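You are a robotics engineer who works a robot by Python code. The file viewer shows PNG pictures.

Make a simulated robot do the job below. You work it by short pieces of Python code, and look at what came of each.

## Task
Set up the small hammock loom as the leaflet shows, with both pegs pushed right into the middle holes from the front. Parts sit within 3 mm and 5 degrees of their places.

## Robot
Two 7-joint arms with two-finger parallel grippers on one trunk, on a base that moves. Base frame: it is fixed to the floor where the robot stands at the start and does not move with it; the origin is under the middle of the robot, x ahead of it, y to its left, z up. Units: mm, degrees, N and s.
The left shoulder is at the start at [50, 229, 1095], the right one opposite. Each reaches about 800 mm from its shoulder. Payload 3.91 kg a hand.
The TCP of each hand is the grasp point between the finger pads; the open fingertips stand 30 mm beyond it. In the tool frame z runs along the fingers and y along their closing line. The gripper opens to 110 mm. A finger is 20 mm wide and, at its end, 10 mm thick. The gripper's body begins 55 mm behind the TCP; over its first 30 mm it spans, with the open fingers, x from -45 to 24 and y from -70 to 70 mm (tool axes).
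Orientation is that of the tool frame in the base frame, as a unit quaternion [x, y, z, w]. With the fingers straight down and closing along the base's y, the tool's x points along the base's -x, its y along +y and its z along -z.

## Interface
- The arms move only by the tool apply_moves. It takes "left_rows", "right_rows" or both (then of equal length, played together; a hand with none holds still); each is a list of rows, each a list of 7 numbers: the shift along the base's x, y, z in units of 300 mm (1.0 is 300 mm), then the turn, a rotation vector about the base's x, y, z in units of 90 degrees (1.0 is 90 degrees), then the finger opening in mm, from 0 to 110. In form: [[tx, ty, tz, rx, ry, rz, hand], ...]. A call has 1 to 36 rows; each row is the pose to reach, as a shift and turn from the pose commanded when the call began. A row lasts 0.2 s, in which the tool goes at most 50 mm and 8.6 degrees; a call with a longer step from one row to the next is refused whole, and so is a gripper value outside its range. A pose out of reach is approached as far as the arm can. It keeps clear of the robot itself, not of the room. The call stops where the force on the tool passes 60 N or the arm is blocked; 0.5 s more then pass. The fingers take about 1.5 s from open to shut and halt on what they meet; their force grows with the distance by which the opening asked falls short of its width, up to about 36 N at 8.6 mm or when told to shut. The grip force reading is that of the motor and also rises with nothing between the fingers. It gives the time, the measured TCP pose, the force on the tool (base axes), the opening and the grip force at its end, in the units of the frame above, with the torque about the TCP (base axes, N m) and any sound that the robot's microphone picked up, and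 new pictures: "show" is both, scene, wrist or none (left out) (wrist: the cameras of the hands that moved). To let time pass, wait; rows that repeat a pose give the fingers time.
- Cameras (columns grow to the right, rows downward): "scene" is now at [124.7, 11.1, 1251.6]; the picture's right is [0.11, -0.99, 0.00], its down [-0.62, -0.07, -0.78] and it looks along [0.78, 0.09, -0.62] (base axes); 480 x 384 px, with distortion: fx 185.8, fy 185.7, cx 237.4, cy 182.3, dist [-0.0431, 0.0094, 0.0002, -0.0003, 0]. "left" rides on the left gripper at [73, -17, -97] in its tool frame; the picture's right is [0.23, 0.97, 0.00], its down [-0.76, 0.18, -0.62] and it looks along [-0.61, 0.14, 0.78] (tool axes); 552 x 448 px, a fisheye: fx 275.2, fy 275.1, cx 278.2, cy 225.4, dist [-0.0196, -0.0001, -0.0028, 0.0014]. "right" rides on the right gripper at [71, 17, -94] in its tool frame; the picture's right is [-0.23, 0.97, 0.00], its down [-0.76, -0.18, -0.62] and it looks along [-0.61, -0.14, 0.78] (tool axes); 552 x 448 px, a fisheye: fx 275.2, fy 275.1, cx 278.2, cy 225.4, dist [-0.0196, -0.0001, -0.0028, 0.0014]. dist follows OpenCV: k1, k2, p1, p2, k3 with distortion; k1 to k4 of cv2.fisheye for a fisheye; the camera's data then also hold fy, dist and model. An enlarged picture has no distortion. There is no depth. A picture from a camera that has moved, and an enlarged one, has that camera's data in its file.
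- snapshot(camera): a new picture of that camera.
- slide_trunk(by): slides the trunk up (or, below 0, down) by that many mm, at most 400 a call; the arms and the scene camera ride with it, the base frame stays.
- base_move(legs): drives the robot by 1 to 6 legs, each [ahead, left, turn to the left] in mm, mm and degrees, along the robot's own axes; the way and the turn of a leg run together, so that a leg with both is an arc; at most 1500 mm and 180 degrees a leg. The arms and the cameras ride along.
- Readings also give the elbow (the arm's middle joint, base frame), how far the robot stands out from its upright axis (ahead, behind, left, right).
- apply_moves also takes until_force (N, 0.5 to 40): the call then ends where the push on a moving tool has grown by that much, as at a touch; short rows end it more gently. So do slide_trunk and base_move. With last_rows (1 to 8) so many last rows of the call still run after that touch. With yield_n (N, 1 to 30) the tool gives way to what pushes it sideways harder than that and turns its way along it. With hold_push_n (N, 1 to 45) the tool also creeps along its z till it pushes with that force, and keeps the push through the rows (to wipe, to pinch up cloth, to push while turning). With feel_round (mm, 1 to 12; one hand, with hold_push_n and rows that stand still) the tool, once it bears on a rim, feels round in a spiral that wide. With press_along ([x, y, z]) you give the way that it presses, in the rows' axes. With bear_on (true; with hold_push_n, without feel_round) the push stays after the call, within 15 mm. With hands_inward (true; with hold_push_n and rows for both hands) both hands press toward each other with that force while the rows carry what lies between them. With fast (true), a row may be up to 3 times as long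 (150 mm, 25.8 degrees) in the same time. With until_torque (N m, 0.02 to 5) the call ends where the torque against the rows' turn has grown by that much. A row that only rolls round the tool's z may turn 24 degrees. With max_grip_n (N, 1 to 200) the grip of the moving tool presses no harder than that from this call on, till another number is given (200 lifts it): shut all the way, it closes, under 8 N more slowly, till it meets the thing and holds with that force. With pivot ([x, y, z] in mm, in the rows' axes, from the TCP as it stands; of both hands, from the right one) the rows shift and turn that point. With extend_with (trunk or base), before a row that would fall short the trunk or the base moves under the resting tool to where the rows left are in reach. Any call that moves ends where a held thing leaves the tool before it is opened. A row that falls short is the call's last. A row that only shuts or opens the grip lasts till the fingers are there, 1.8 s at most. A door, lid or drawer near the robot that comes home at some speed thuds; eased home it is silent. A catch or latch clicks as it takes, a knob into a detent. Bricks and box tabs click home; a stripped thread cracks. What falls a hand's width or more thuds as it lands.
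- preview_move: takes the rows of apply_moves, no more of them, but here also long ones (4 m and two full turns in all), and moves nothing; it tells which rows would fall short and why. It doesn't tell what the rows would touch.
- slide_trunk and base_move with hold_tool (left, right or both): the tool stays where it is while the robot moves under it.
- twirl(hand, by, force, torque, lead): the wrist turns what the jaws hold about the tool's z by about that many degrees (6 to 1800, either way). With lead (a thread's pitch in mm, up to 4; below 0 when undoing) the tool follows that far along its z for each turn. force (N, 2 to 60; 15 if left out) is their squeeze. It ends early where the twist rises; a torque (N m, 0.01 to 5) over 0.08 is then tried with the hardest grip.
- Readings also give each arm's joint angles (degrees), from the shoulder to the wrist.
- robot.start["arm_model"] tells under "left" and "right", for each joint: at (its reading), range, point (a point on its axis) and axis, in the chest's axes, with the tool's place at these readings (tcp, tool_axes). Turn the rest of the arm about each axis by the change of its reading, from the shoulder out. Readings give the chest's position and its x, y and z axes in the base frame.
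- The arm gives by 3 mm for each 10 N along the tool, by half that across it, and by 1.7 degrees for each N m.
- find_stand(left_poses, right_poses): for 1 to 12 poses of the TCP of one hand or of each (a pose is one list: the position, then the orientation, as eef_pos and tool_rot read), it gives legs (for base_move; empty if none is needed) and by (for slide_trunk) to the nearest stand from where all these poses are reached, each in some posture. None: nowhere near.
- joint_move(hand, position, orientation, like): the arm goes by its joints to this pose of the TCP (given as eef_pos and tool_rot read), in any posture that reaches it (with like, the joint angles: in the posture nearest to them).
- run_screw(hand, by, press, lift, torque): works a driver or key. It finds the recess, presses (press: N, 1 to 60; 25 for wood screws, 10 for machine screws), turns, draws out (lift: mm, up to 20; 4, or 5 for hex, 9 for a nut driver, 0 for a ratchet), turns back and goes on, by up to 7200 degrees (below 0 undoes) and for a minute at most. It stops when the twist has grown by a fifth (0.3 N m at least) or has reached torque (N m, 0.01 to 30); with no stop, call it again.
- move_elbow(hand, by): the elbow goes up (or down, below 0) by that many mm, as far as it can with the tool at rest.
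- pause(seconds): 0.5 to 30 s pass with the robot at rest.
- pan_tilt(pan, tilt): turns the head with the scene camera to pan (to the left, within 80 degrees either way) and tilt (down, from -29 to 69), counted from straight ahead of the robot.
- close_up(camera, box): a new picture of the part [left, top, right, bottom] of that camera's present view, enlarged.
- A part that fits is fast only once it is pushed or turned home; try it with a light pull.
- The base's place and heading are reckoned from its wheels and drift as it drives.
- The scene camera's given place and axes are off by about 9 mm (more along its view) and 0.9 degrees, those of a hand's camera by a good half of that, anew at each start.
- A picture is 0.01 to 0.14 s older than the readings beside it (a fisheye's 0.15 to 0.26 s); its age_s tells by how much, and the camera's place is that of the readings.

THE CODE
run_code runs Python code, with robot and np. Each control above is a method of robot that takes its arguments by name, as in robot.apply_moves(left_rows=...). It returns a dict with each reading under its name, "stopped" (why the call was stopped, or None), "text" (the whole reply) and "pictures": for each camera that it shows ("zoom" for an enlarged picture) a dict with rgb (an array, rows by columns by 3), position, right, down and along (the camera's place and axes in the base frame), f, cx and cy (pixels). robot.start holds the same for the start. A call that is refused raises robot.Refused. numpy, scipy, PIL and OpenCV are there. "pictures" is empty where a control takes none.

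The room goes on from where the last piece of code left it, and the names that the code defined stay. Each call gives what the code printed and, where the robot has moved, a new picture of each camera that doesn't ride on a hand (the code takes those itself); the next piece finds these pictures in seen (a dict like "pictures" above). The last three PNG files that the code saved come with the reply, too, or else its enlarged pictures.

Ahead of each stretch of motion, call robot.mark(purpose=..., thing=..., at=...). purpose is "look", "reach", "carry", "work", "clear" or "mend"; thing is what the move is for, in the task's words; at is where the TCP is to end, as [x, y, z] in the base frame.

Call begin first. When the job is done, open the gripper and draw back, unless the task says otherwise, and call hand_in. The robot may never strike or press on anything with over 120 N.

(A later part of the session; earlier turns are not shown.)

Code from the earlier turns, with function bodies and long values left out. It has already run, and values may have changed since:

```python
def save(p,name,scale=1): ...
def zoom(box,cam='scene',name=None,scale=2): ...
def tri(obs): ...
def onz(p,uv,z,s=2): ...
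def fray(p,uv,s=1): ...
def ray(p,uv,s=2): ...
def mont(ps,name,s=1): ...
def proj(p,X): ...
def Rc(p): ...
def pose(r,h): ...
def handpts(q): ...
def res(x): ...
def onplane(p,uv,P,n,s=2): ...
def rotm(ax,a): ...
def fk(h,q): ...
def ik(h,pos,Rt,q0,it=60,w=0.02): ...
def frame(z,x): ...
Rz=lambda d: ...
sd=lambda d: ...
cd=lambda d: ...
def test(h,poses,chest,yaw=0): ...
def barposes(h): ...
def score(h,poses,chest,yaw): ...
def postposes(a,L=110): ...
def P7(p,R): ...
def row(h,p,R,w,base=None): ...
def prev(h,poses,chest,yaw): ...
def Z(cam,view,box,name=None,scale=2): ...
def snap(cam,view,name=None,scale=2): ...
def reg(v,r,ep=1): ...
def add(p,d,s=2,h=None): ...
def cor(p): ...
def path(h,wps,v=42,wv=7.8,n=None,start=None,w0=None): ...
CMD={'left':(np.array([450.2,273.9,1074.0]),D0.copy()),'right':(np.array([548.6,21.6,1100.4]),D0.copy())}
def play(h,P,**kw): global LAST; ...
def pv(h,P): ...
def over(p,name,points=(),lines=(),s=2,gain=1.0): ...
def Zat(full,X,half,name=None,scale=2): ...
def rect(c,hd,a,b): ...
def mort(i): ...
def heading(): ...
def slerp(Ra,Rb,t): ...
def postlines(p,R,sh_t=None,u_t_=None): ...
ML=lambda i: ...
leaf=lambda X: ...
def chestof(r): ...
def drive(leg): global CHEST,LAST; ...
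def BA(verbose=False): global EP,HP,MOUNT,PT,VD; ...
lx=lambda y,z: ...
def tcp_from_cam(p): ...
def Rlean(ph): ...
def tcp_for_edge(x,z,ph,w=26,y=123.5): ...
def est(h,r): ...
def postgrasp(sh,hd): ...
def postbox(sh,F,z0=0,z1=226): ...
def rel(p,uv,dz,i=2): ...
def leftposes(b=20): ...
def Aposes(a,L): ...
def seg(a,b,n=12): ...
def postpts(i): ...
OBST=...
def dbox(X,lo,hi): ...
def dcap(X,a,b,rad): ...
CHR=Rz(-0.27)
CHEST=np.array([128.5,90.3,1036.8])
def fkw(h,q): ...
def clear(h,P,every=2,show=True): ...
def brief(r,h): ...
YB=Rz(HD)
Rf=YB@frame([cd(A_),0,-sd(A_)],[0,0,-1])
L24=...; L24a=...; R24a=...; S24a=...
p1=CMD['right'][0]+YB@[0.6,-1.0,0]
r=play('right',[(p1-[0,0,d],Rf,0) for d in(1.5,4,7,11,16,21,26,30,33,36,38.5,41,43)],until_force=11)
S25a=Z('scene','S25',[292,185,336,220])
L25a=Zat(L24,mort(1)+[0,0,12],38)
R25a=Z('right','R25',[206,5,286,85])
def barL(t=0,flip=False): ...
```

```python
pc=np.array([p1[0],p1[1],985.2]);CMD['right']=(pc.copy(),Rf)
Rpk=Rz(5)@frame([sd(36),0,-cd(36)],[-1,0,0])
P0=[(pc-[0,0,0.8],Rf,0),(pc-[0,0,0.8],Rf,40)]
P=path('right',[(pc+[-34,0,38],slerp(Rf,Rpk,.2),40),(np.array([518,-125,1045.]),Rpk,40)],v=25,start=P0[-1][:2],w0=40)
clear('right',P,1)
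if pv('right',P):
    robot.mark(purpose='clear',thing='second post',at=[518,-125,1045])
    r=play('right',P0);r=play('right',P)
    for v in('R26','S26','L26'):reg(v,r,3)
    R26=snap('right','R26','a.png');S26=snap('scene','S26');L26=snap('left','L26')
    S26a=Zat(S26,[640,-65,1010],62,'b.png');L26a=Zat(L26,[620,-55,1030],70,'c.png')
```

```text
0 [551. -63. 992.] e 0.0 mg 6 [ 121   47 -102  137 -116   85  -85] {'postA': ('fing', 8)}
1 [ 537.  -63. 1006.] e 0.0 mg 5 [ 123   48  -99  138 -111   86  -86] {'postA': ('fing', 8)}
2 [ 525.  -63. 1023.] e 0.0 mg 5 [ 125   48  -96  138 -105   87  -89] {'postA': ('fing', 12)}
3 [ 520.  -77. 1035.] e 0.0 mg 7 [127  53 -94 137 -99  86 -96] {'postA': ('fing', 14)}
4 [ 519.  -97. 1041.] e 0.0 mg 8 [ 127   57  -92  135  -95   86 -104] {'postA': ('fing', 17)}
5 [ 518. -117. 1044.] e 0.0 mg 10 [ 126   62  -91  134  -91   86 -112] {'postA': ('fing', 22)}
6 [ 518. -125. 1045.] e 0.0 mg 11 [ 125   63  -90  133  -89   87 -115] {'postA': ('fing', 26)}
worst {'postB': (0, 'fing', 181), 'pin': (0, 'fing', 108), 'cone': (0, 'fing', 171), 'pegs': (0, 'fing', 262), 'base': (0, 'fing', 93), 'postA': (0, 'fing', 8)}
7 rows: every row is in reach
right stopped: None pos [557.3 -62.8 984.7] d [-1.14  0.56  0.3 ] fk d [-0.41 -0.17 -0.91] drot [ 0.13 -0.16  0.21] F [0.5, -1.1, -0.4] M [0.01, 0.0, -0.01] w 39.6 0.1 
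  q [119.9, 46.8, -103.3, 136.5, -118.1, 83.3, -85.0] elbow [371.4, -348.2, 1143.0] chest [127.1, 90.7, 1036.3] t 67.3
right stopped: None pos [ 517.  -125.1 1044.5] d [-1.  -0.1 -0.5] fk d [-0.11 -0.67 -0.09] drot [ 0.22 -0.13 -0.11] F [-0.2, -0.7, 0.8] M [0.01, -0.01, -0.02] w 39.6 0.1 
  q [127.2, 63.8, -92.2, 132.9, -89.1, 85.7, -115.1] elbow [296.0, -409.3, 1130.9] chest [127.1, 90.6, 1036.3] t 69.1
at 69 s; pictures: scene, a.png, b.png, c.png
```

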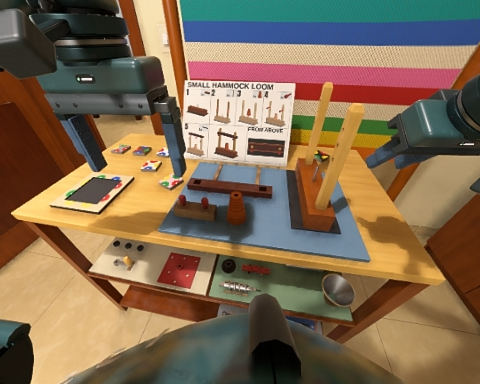

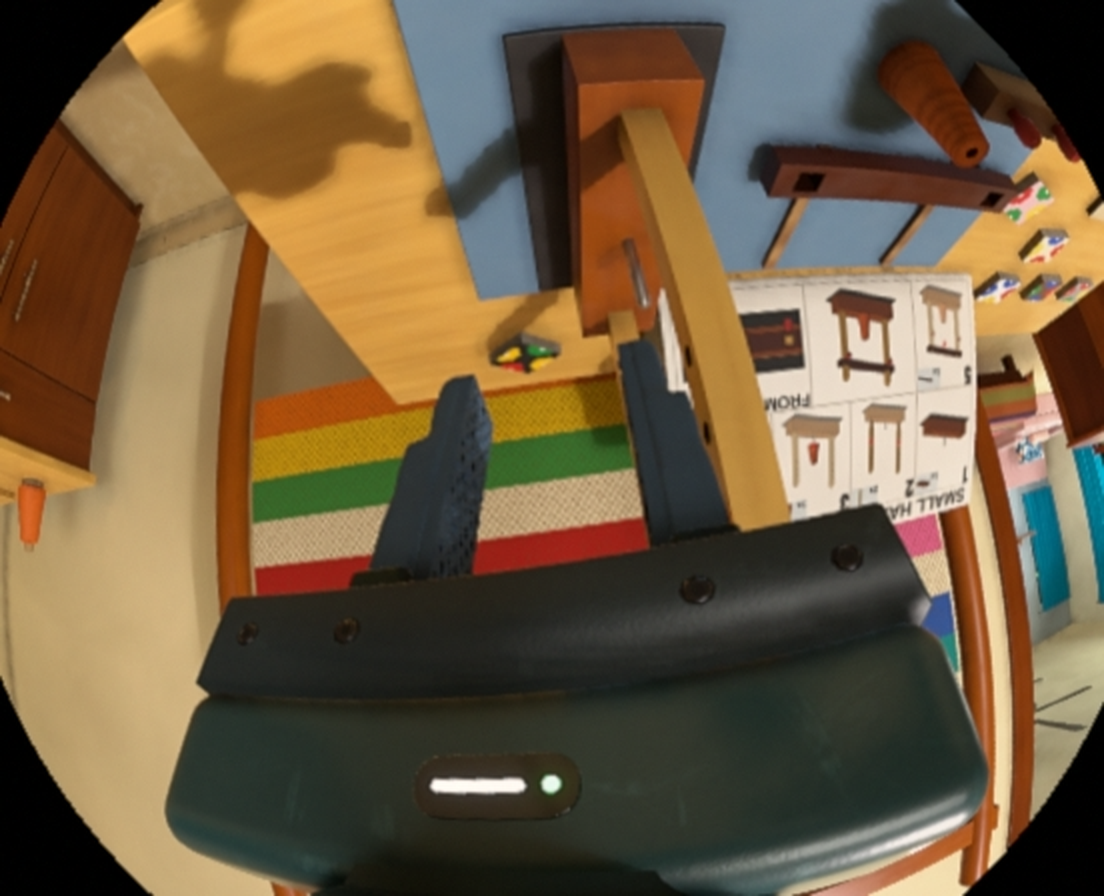

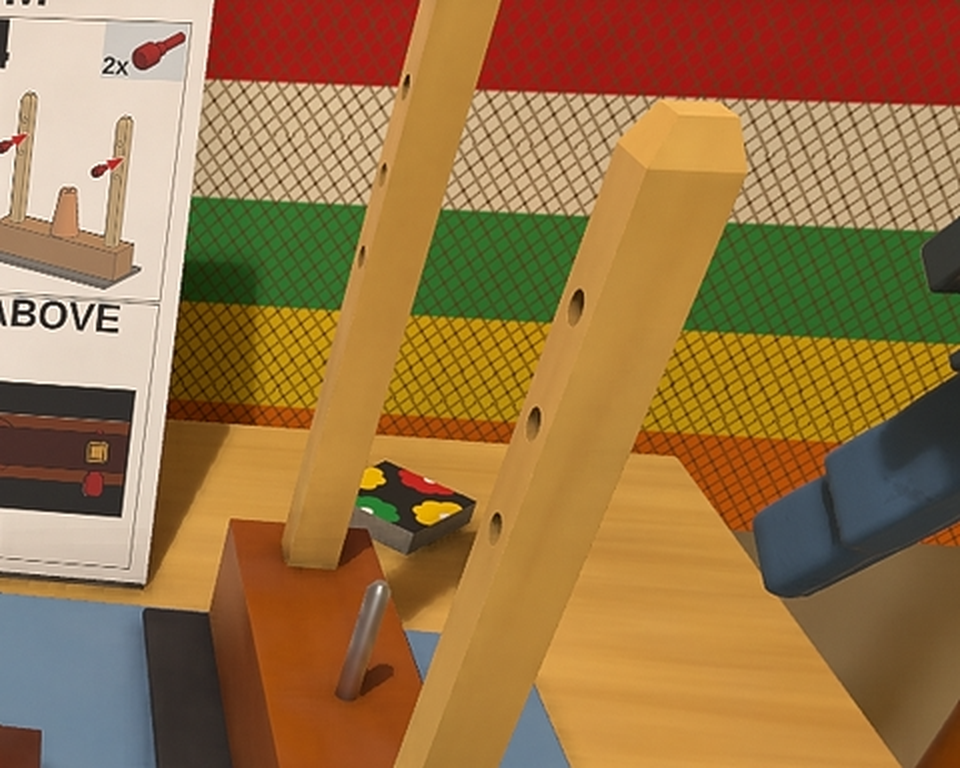

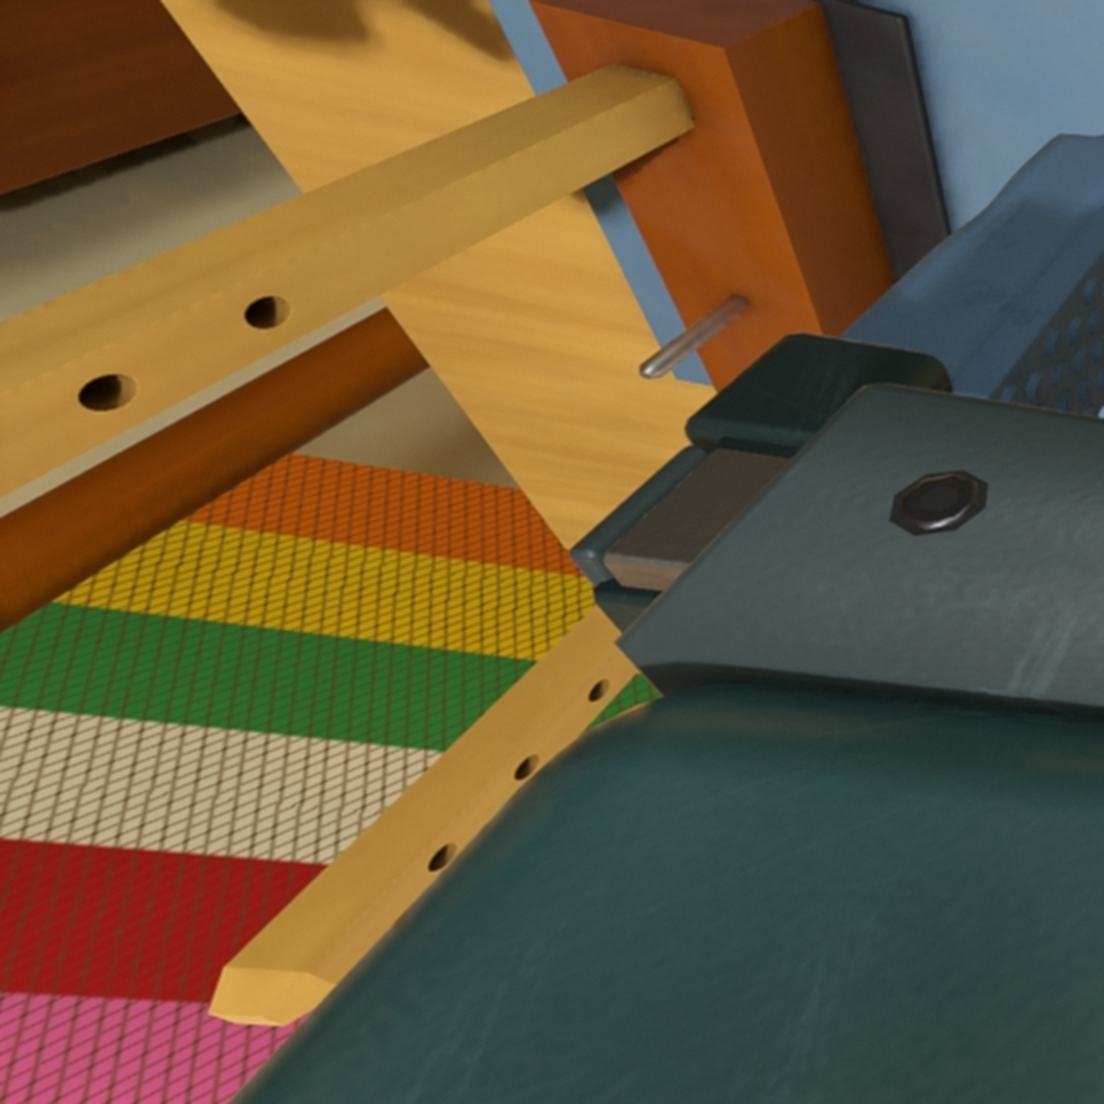

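```python
add(S26a,{'A_top':(576,307),'A_mid':(533.5,424),'A_low':(495.5,529),'B_top':(405.5,87),'B_mid':(383,174),'B_low':(362,257)})
add(L26a,{'A_mid':(108,392),'A_low':(267,312),'B_low':(599,689),'B_mid':(527,767),'B_top':(443,857),'b_nl':(723,48)})
robot.mark(purpose='reach',thing='cone',at=[571,146,885])
r=robot.base_move(legs=[[22,-85,0]]);LAST=r;print(r['stopped'],r['chest position'],r['chest axes'])
def rebase(r):
    global CHEST,CHR
    c=chestof(r);A=np.array(r['chest axes']);Y=Rz(np.degrees(np.arctan2(A[0][1],A[0][0])))
    for h in CMD:
        p=c+Y@CHR.T@(CMD[h][0]-CHEST);CMD[h]=((p+pose(r,h)[0])/2,Y@CHR.T@CMD[h][1])
    CHEST,CHR=c,Y
    for h in CMD: brief(r,h)
CHEST=np.array([127.9,90.5,1036.7]);rebase(r);CUR=4
for v in('R27','S27','L27'):reg(v,r,4)
R27=snap('right','R27');S27=snap('scene','S27');L27=snap('left','L27')
sel=[PT[k] for k in PT if k[:2] in('b_','pi','pl','ba','bl','br','co','pe','lf')]
S27a=Zat(S27,[620,90,850],80);over(S27a,'a.png',sel)
L27a=Zat(L27,[600,190,850],90);over(L27a,'b.png',sel)
R27a=Zat(R27,[650,-65,900],105);over(R27a,'c.png',sel)
```

```text
None [148.8, 6.2, 1036.8] [[1.0, -0.0048, -0.0001], [0.0048, 1.0, -0.0003], [0.0001, 0.0003, 1.0]]
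left stopped: None pos [ 460.4  173.5 1073.4] d [ 0.69 -0.29  0.15] fk d [-0.7  -0.34  0.75] drot [-0.   -0.11  0.03] F [0.9, -0.4, 0.3] M [0.02, 0.02, -0.01] w 109.7 0.1 
  q [109.8, 44.2, -64.7, 117.7, -56.3, 115.5, -95.3] elbow [415.3, 436.4, 1120.4] chest [148.8, 6.2, 1036.8] t 70.7
right stopped: None pos [ 538.7 -210.7 1046.1] d [-0.09 -0.68  0.5 ] fk d [-0.86  0.01 -0.89] drot [ 0.22 -0.13 -0.1 ] F [-0.4, 0.4, -0.6] M [0.0, 0.05, 0.02] w 39.6 0.0 
  q [127.2, 63.8, -92.2, 133.0, -89.2, 85.8, -114.9] elbow [322.9, -490.3, 1130.0] chest [148.8, 6.2, 1036.8] t 70.7
at 71 s; pictures: scene, a.png, b.png, c.png
```

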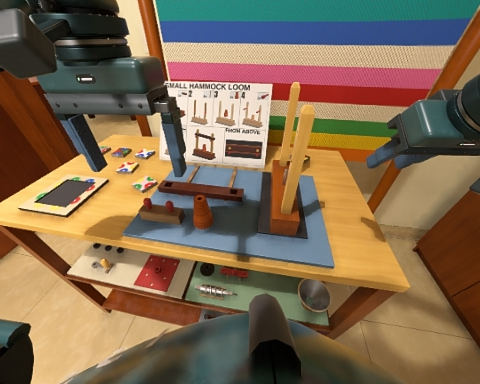

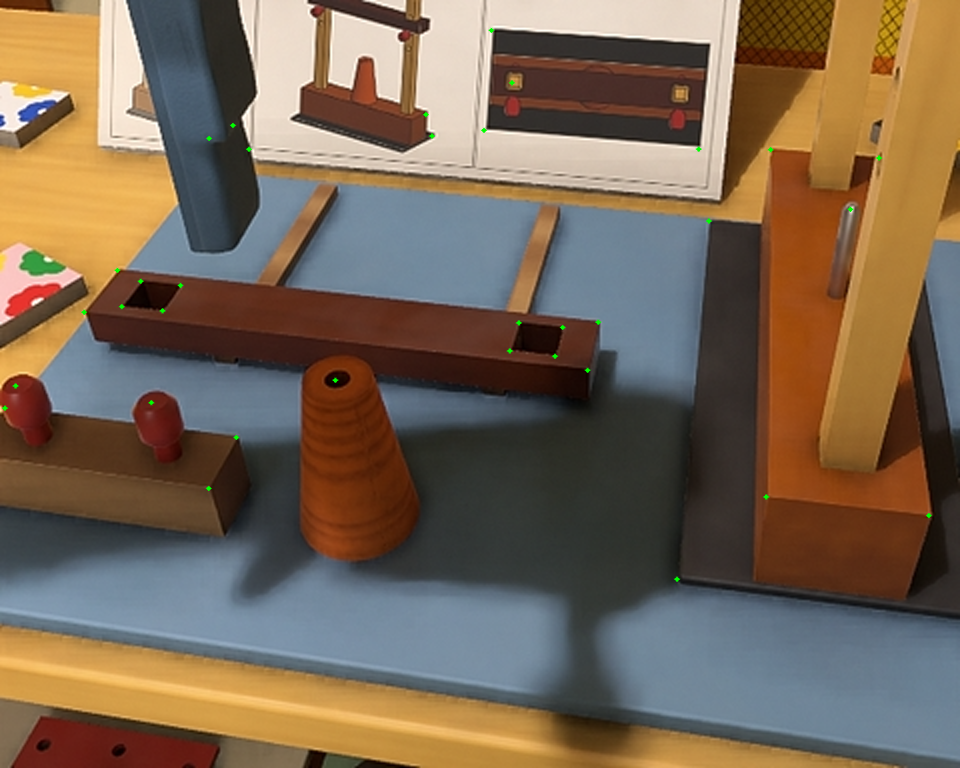

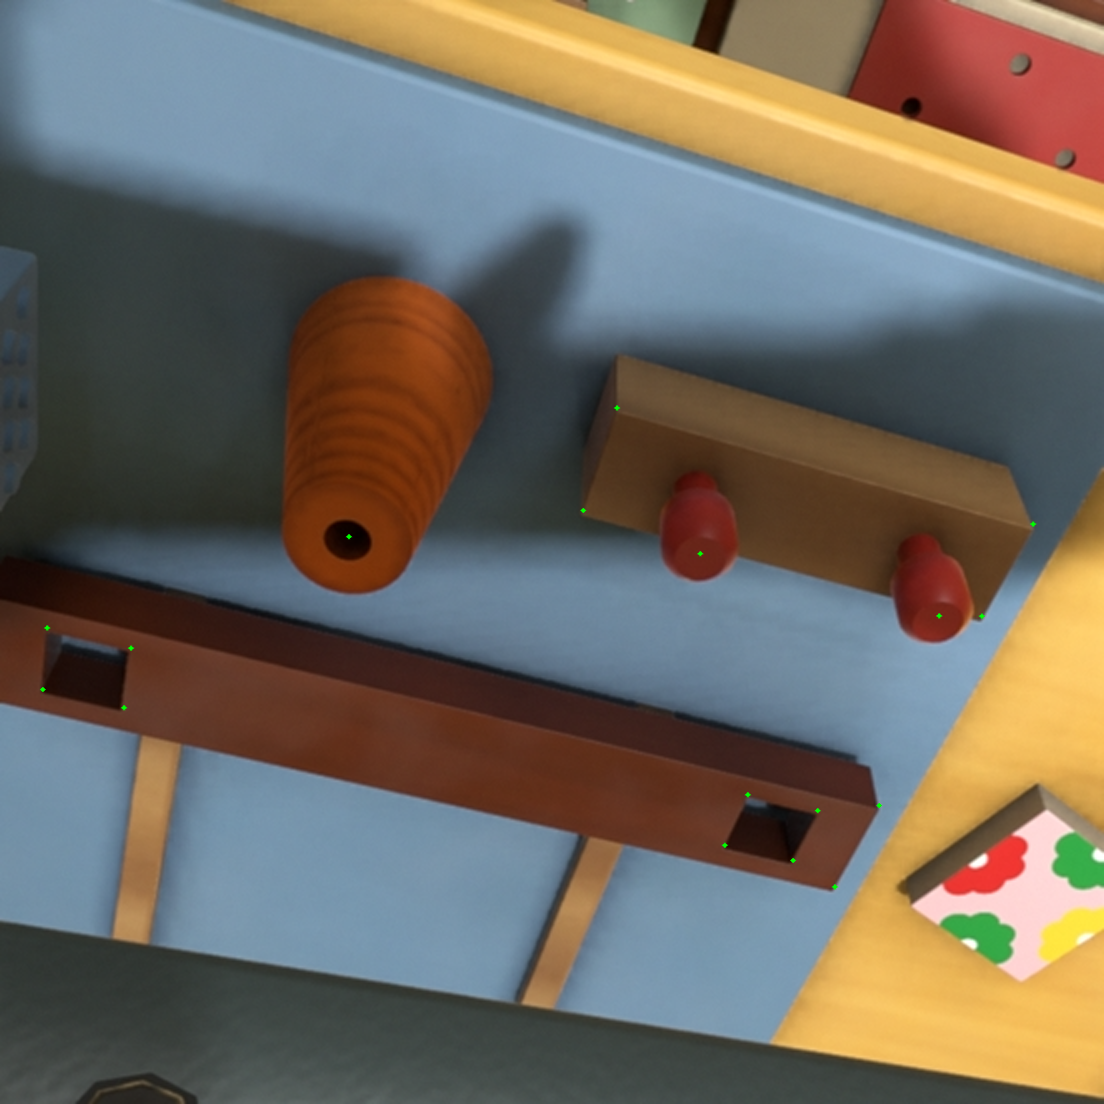

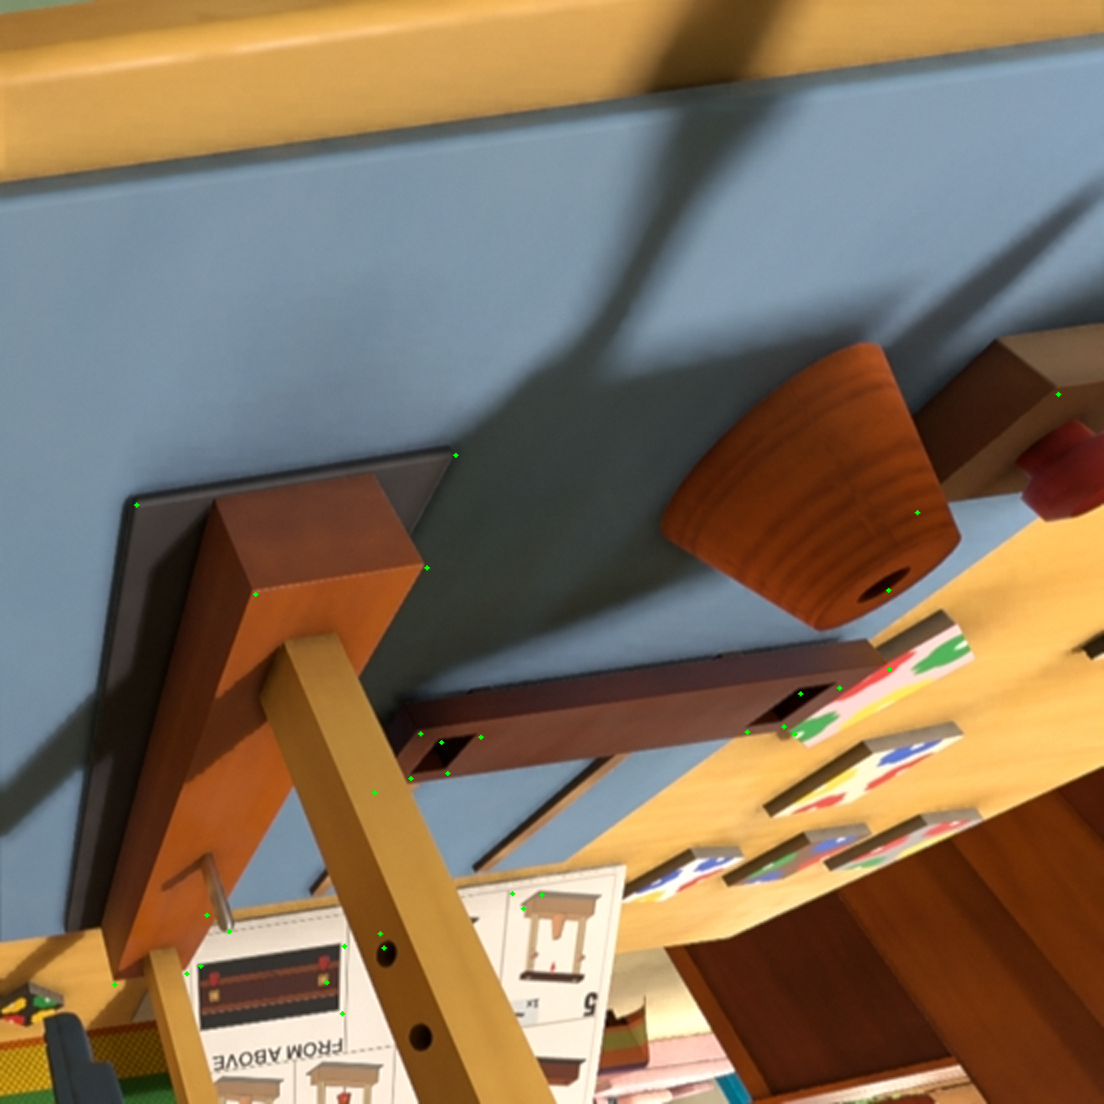

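```python
add(S27a,{'b_nl':(768,497),'b_nr':(931,515),'b_fl':(773,149),'pin_top':(852,209),'lf6':(700,147),'lf7':(486,129),'lf8':(493,29),'lf4':(514,81),'cone_top':(337,379),'blk_nr':(211,488),'blk_fr':(238,436),'bar_fr':(600,321),'bar_nl':(87,312),'pl_fl':(711,220)})
add(L27a,{'cone_top':(347.5,540),'peg1_top':(698,557),'peg2_top':(937,619),'blk_nr':(616,411),'blk_fr':(582,514),'blk_nl':(1032,527),'br_nr':(46,632),'br_nl':(130,651),'br_fl':(123,710),'br_fr':(41,693),'bl_nr':(747,798),'bl_nl':(816,813),'bl_fl':(792,863),'bl_fr':(723,848),'bar_nl':(878,809),'bar_fl':(833,890)})
add(R27a,{'b_nl':(424,563),'b_nr':(253,590),'cone_top':(885,585),'lf6':(198,964),'lf4':(323,979),'lf7':(341,943),'lf8':(339,1010)})
BA()
for k in('cone_top','pin_top','peg1_top','peg2_top','A_mid','A_low','B_mid','B_low','B_top'):print(k,PT[k])
HD=heading();YB=Rz(HD);print(mort(1),mort(2),HD)
OBST['postA']=postpts(1);OBST['postB']=postpts(2)
RC=YB@frame([0,-sd(25),-cd(25)],[0,-1,0])
cc=PT['cone_top']-[0,0,31];gC=cc-30*RC[:,2];print(gC)
R0_=CMD['left'][1]
P=path('left',[(gC+[-15,22,85],slerp(R0_,RC,.93),64),(gC+[0,10,35],RC,62),(gC+[0,1,3],RC,62)])+[(gC,RC,62)]
clear('left',P,4);pv('left',P)
pin=(mort(1)+mort(2))/2;print(pin)
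hovC=pin+[0,0,49+60]-30*RC[:,2]
P2=path('left',[(gC+[8,-4,60],RC,38),(hovC+YB@[-10,110,8],RC,38),(hovC+YB@[0,35,8],RC,38),(hovC,RC,38),(hovC-[0,0,60],RC,38)],start=(gC,RC),w0=38,v=30)
clear('left',P+P2,3)
```

```text
cost 118.2 458 epoch [-1.02 -1.11  0.14  0.09  0.36  0.1  -0.2   0.76  0.15 -0.    0.41  0.02]
{'scene': array([-1.75, 11.73, -6.41,  0.55,  0.42,  0.36]), 'left': array([-2.39,  1.4 ,  1.86, -0.82,  0.19, -0.4 ]), 'right': array([  1.21,  -1.78, -16.24,   0.17,  -0.05,   0.14])}
[]
cone_top [571.03 137.62 891.93]
pin_top [671.8  -69.59 919.7 ]
peg1_top [568.27 216.07 874.73]
peg2_top [571.71 275.86 875.29]
A_mid [ 571.59  -54.23 1032.45]
A_low [ 571.69  -54.38 1002.23]
B_mid [ 772.75  -65.25 1033.03]
B_low [ 772.49  -65.41 1002.62]
B_top [ 772.73  -65.18 1062.95]
[571.68 -63.94 871.45] [771.4  -74.87 872.25] -3.131994779437188
[571.72 150.28 888.12]
0 [ 462.  174. 1073.] e 0.0 mg 2 [114  46 -70 117 -55 112 -95] {}
4 [ 486.  174. 1062.] e 0.0 mg 13 [121  50 -84 113 -52 102 -78] {}
8 [ 520.  173. 1028.] e 0.0 mg 24 [118  54 -92 111 -53  91 -60] {}
12 [569. 166. 943.] e 0.0 mg 33 [107  55 -97 110 -62  75 -41] {'cone': ('fing', 29)}
15 [572. 150. 888.] e 0.0 mg 32 [ 99  54 -97 111 -69  69 -39] {'cone': ('fing', 13)}
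worst {'postB': (15, 'cam', 215), 'pin': (15, 'cam', 185), 'cone': (15, 'fing', 13), 'pegs': (15, 'body', 56), 'base': (15, 'fing', 161), 'postA': (15, 'cam', 142)}
16 rows: every row is in reach
[671.54 -69.4  871.85]
0 [ 462.  174. 1073.] e 0.0 mg 2 [114  46 -70 117 -55 112 -95] {}
3 [ 479.  174. 1067.] e 0.0 mg 10 [120  49 -82 113 -52 104 -83] {}
6 [ 501.  174. 1049.] e 0.0 mg 18 [120  52 -89 112 -52  97 -69] {}
9 [ 531.  173. 1013.] e 0.0 mg 27 [116  54 -93 111 -55  88 -55] {}
12 [569. 166. 943.] e 0.0 mg 33 [107  55 -97 110 -62  75 -41] {'cone': ('fing', 29)}
15 [572. 150. 888.] e 0.0 mg 32 [ 99  54 -97 111 -69  69 -39] {'cone': ('fing', 13)}
18 [583. 144. 956.] e 0.0 mg 37 [104  51 -91 106 -64  77 -37] {'cone': ('fing', 32)}
21 [ 637.  102. 1001.] e 0.0 mg 32 [106  37 -89  88 -61  82 -40] {}
24 [ 671.   31. 1016.] e 0.0 mg 32 [107  22 -89  73 -61  82 -40] {}
27 [ 673.  -51. 1012.] e 0.0 mg 31 [107   9 -89  63 -62  80 -37] {'postB': ('body', 29), 'postA': ('body', 30)}
30 [672. -57. 948.] e 0.0 mg 33 [101  10 -92  68 -66  74 -36] {'postB': ('body', 28), 'pin': ('fing', 18), 'postA': ('body', 29)}
worst {'postB': (29, 'body', 28), 'pin': (30, 'fing', 18), 'cone': (16, 'fing', 3), 'pegs': (15, 'body', 56), 'base': (30, 'fing', 50), 'postA': (28, 'body', 29)}
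at 71 s; pictures: scene
```

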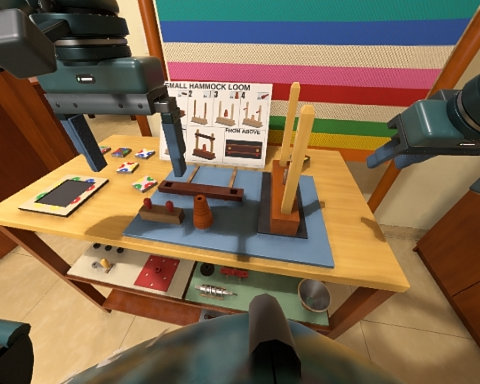

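```python
robot.mark(purpose='reach',thing='cone',at=gC.tolist())
r=play('left',P)
reg('L28',r,4);L28a=Z('left','L28',[130,40,400,310],'a.png')
if not r['stopped'] and np.linalg.norm(r['left_wrist_force'])<3:
    r=play('left',[(gC,RC,0)],max_grip_n=15)
    reg('L29',r,4);L29a=Z('left','L29',[130,40,400,310])
    robot.mark(purpose='carry',thing='cone',at=(hovC-[0,0,60]).tolist())
    r=play('left',path('left',[(gC+[1,0,14],RC,0)],v=8))
    for v in('R30','S30','L30'):reg(v,r,4)
    L30a=Z('left','L30',[130,40,400,310]);mont([L29a,L30a],'b.png');S30=snap('scene','S30');S30a=Zat(S30,cc,45,'c.png')
```

```text
left stopped: None pos [573.9 150.6 887. ] d [ 2.18  0.32 -1.12] fk d [ 0.81  0.65 -0.68] drot [ 0.08  0.04 -0.03] F [-0.5, -0.1, 0.3] M [0.04, -0.01, -0.01] w 61.8 0.0 
  q [98.2, 53.8, -95.8, 111.1, -69.8, 69.2, -38.8] elbow [397.7, 472.6, 1063.2] chest [149.0, 5.0, 1037.0] t 74.2
left stopped: None pos [574.2 150.9 887.8] d [ 2.48  0.62 -0.32] fk d [0.82 0.52 0.56] drot [ 0.08  0.04 -0.03] F [-0.3, 0.6, -1.0] M [0.0, -0.02, 0.02] w 35.9 14.1 
  q [98.3, 53.8, -95.7, 111.1, -69.7, 69.3, -38.8] elbow [397.7, 472.6, 1063.2] chest [149.0, 5.0, 1037.0] t 76.1
left stopped: None pos [573.  147.4 902.4] d [ 0.28 -2.88  0.28] fk d [-0.12 -0.04  1.08] drot [ 0.17  0.1  -0.13] F [-0.7, -1.5, 0.2] M [0.01, 0.0, 0.03] w 35.9 14.2 
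  q [99.6, 53.6, -94.6, 110.8, -68.4, 71.0, -38.2] elbow [399.7, 471.2, 1068.2] chest [149.0, 5.0, 1037.0] t 77.0
at 77 s; pictures: scene, a.png, b.png, c.png
```

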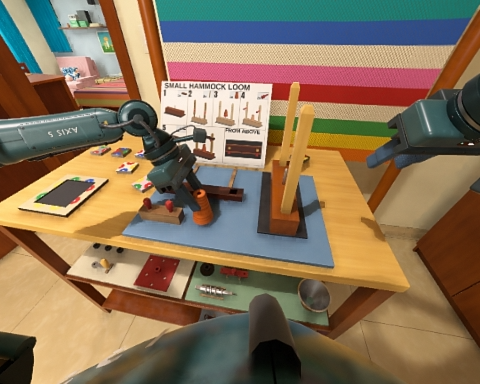

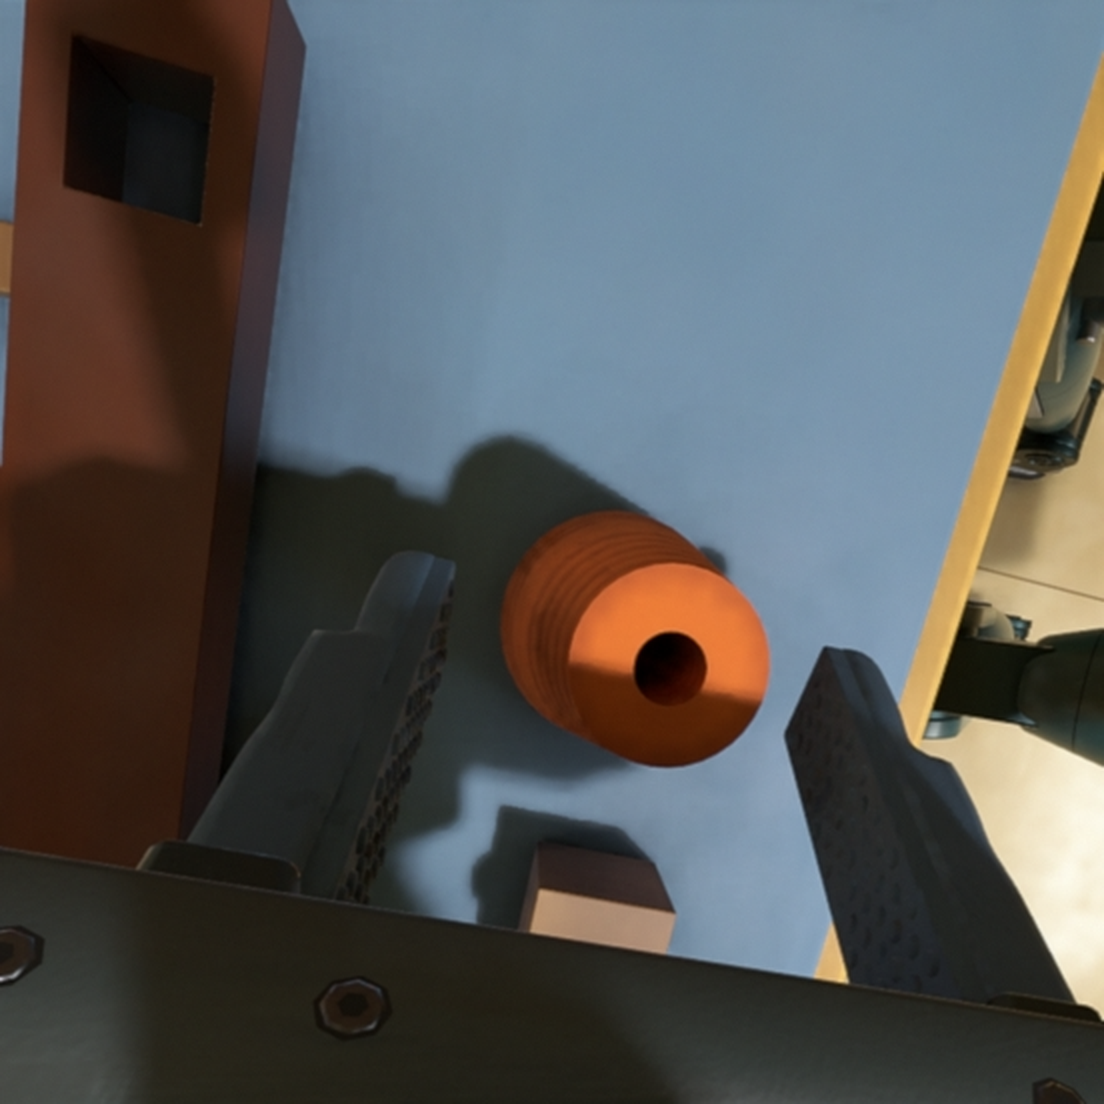

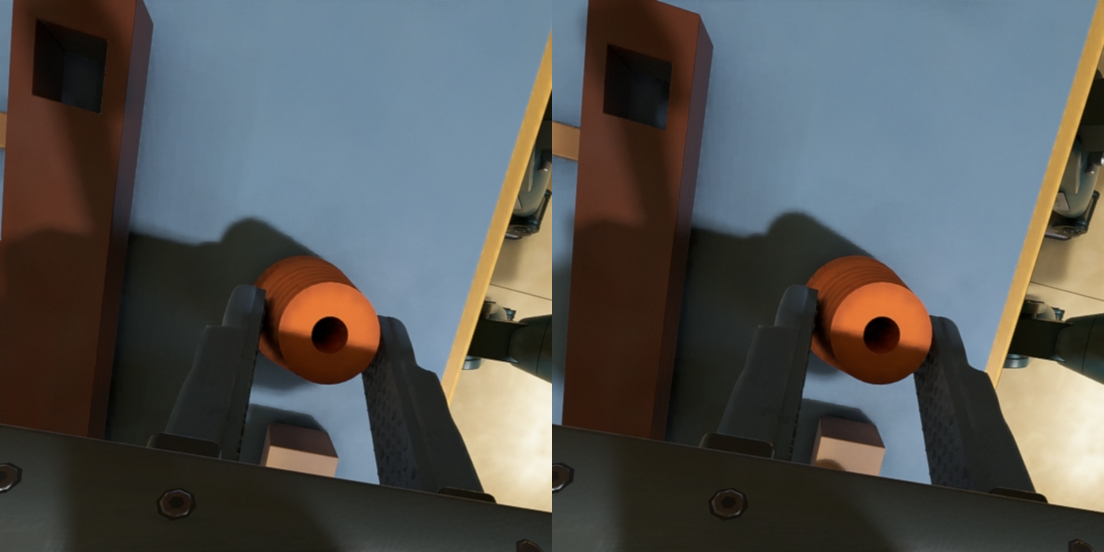

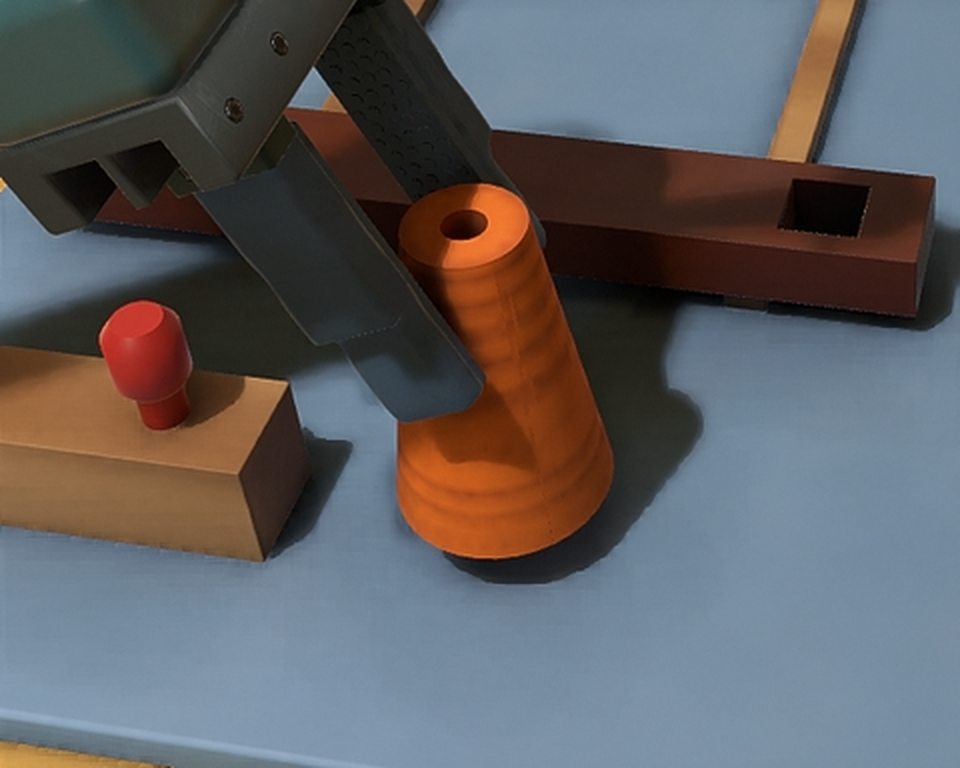

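```python
add(L28a,{'cone_top':(670.5,668.5),'br_fr':(72,32),'br_nr':(217,75),'br_nl':(202,226),'br_fl':(62,184),'blk_fr':(537,889),'blk_nr':(675,912)})
BA();print(PT['cone_top'],VD['L28'],tcp_from_cam(L28a)[0]-gC)
pin=(mort(1)+mort(2))/2;print(pin,PT['pin_top'])
CMD['left']=(CMD['left'][0]+[0.6,0,0],RC)
off=gC+[0.6,0,0]-PT['cone_top'];off=YB@(YB.T@off*[0,1,1]);print(off)
hovC=pin+[0,0,80.5+58]+off
P=path('left',[(gC+[10,-6,62],RC,0),(hovC+YB@[-10,110,8],RC,0),(hovC+YB@[0,35,8],RC,0),(hovC,RC,0)],v=24)
if pv('left',P):
    r=play('left',P)
    for v in('R31','S31','L31'):reg(v,r,4)
    def circ(c,rad,ax=(0,0,1)):
        F=frame(ax,[.3,.5,.7]);return [np.array(c)+F@[rad*cd(a),rad*sd(a),0] for a in range(0,361,15)]
    CL=[circ(pin+[0,0,58],25),circ(pin+[0,0,138.5],14),circ(pin+[0,0,138.5],5),[pin,pin+[0,0,52]]]
    L31a=Z('left','L31',[130,40,400,310]);over(L31a,'a.png',[PT[k] for k in PT if k[:2]=='b_'],CL+[[PT['b_nl'],PT['b_fl']],[PT['b_nr'],PT['b_fr']]])
    S31=snap('scene','S31');S31a=Zat(S31,pin+[0,0,70],40);over(S31a,'b.png',[],CL)
    R31=snap('right','R31');R31a=Zat(R31,pin+[0,0,70],65);over(R31a,'c.png',[],CL)
```

```text
cost 121.0 465 epoch [-0.98 -1.1   0.13  0.16  0.35  0.09 -0.08  0.66  0.14  0.02  0.37  0.01]
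{'scene': array([-1.62, 11.63, -6.54,  0.53,  0.4 ,  0.38]), 'left': array([-2.42,  1.52,  1.76, -0.77,  0.22, -0.39]), 'right': array([  1.2 ,  -1.68, -16.33,   0.2 ,  -0.04,   0.14])}
[]
[570.77 137.69 891.99] [-0.02 -0.05 -0.25  0.04 -0.01  0.02] [ 1.45  1.39 -0.2 ]
[671.45 -69.23 871.69] [671.75 -69.44 919.53]
[ 0.69 12.63 -3.87]
15 rows: every row is in reach
left stopped: None pos [ 670.9  -58.1 1007.4] d [-1.24 -1.5   1.08] fk d [-1.03 -0.26  0.78] drot [ 0.08  0.04 -0.03] F [-0.6, -0.1, -0.2] M [0.0, -0.01, 0.01] w 35.9 14.0 
  q [107.0, 8.3, -90.6, 63.4, -60.8, 79.1, -36.9] elbow [496.1, 258.5, 1128.5] chest [149.0, 5.1, 1037.2] t 80.6
at 81 s; pictures: scene, a.png, b.png, c.png
```

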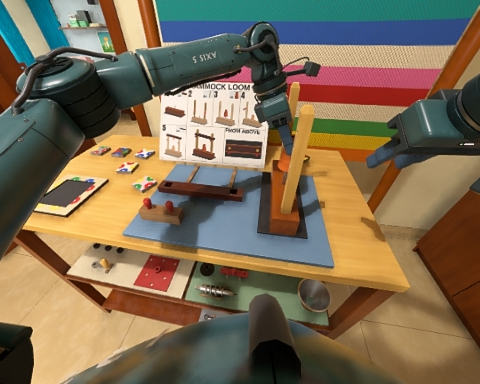

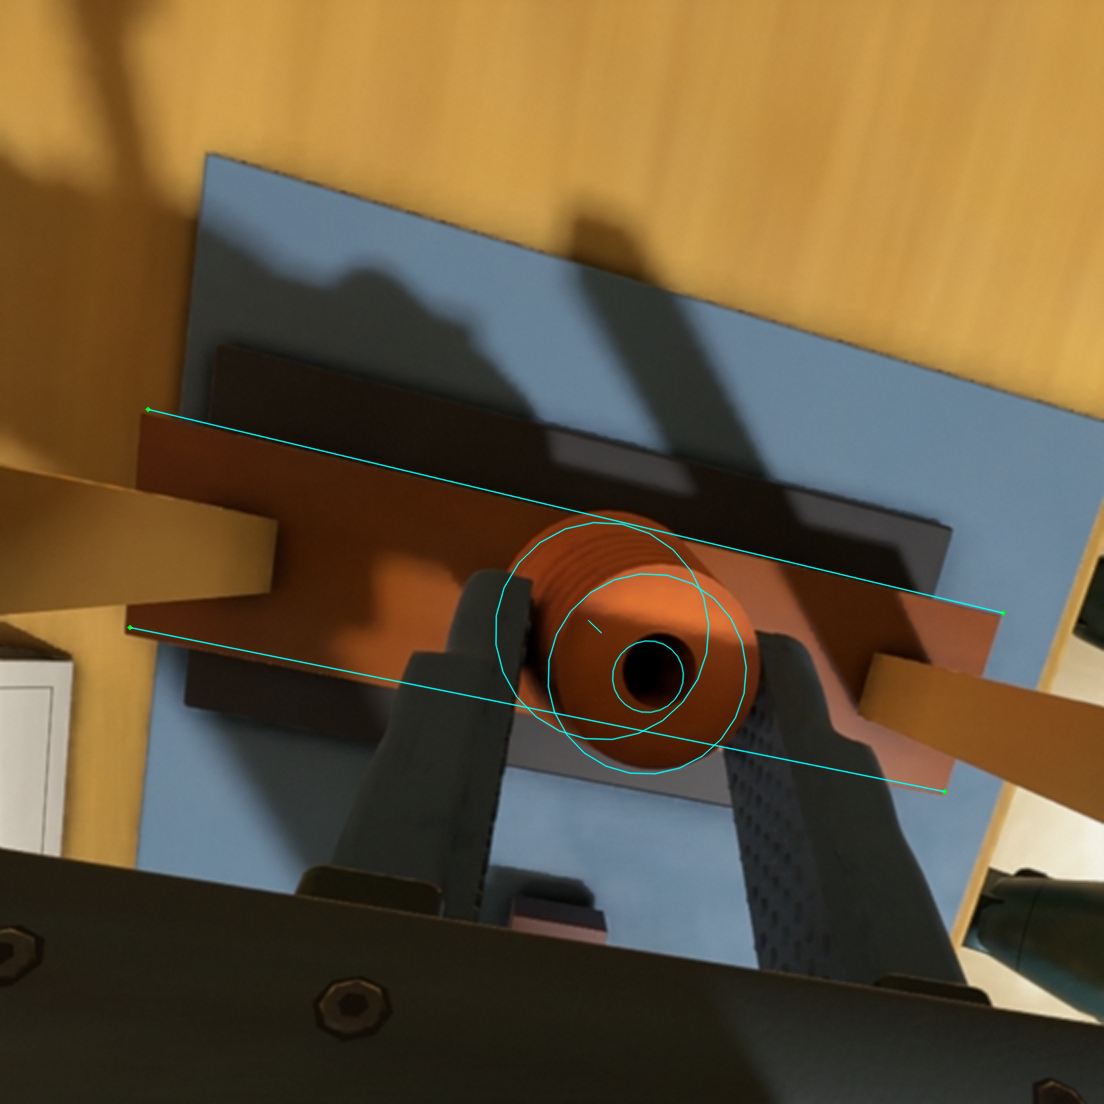

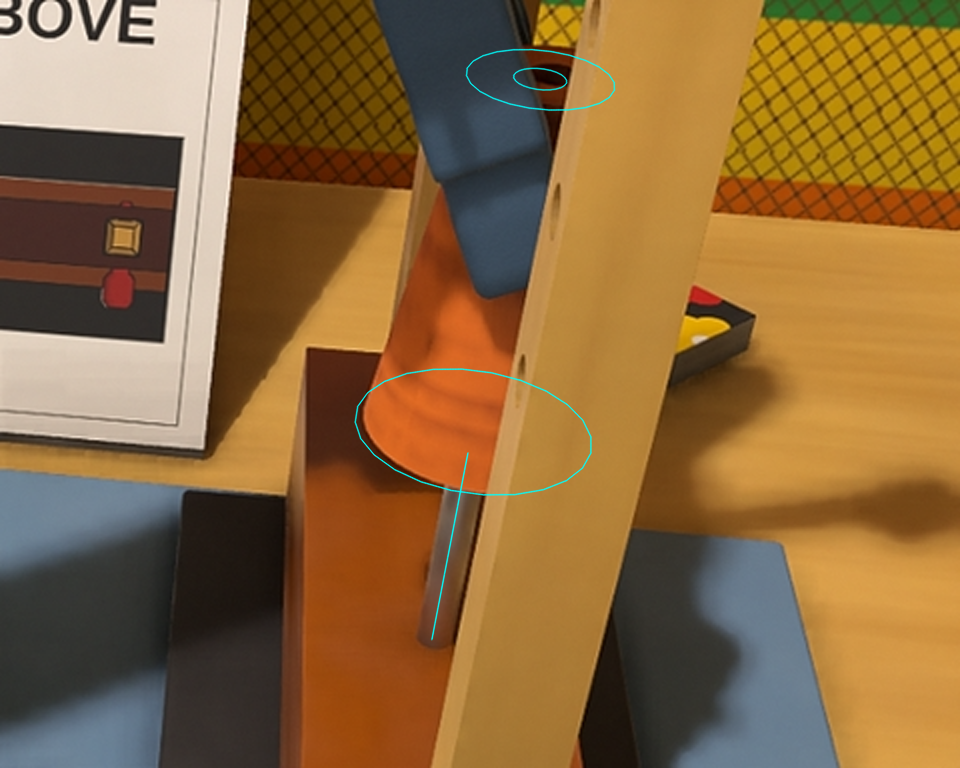

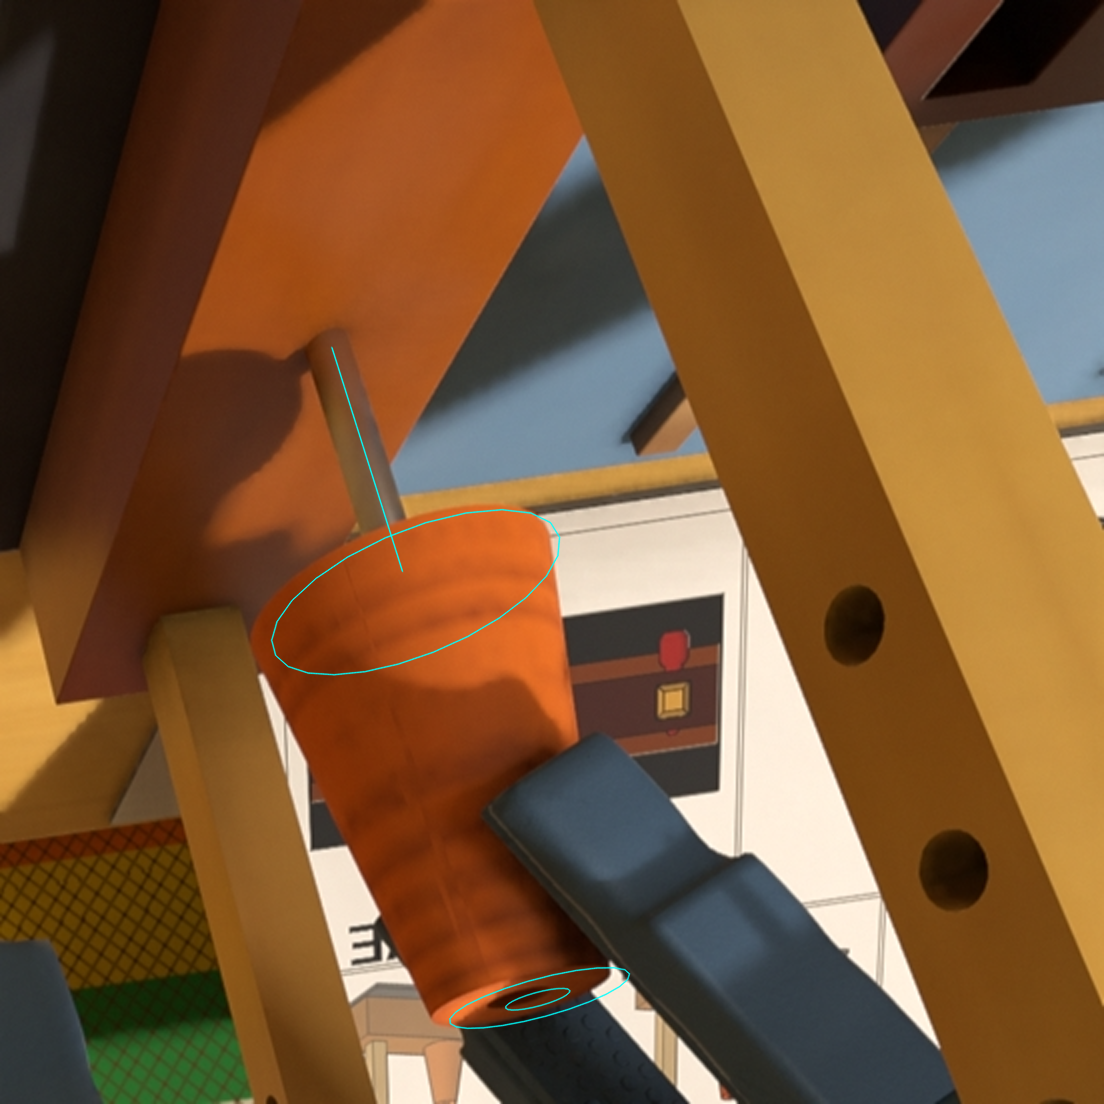

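```python
p1=CMD['left'][0]+YB@[1.6,1.8,0]
r=play('left',[(p1-[0,0,d],RC,0) for d in(1,4,7,10,14,19,24,29,34,39,44,49,53,56,58,59.5,61,62)],until_force=3)
for v in('R32','S32','L32'):reg(v,r,4)
CL=[circ(pin,26),circ(pin+[0,0,80.5],14),circ(pin+[0,0,80.5],5)]
L32a=Z('left','L32',[130,40,400,310]);over(L32a,'a.png',[],CL)
R32=snap('right','R32');R32a=Zat(R32,pin+[0,0,40],55);over(R32a,'c.png',[],CL)
```

```text
left stopped: stopped in row 18 (left hand): the force on the tool changed by as much as was asked; the commanded pose now lies on the row's line, as far along as the tool got pos [673.9 -55.4 948.3] d [ 0.06 -0.51  3.98] fk d [-1.82  0.26  3.5 ] drot [ 0.08  0.04 -0.03] F [-0.1, 0.1, 0.8] M [-0.02, -0.01, -0.01] w 35.9 13.8 
  q [101.7, 10.3, -93.0, 68.2, -64.3, 73.2, -36.7] elbow [501.2, 269.0, 1100.5] chest [149.0, 5.0, 1037.2] t 84.9
at 85 s; pictures: scene, a.png, c.png
```

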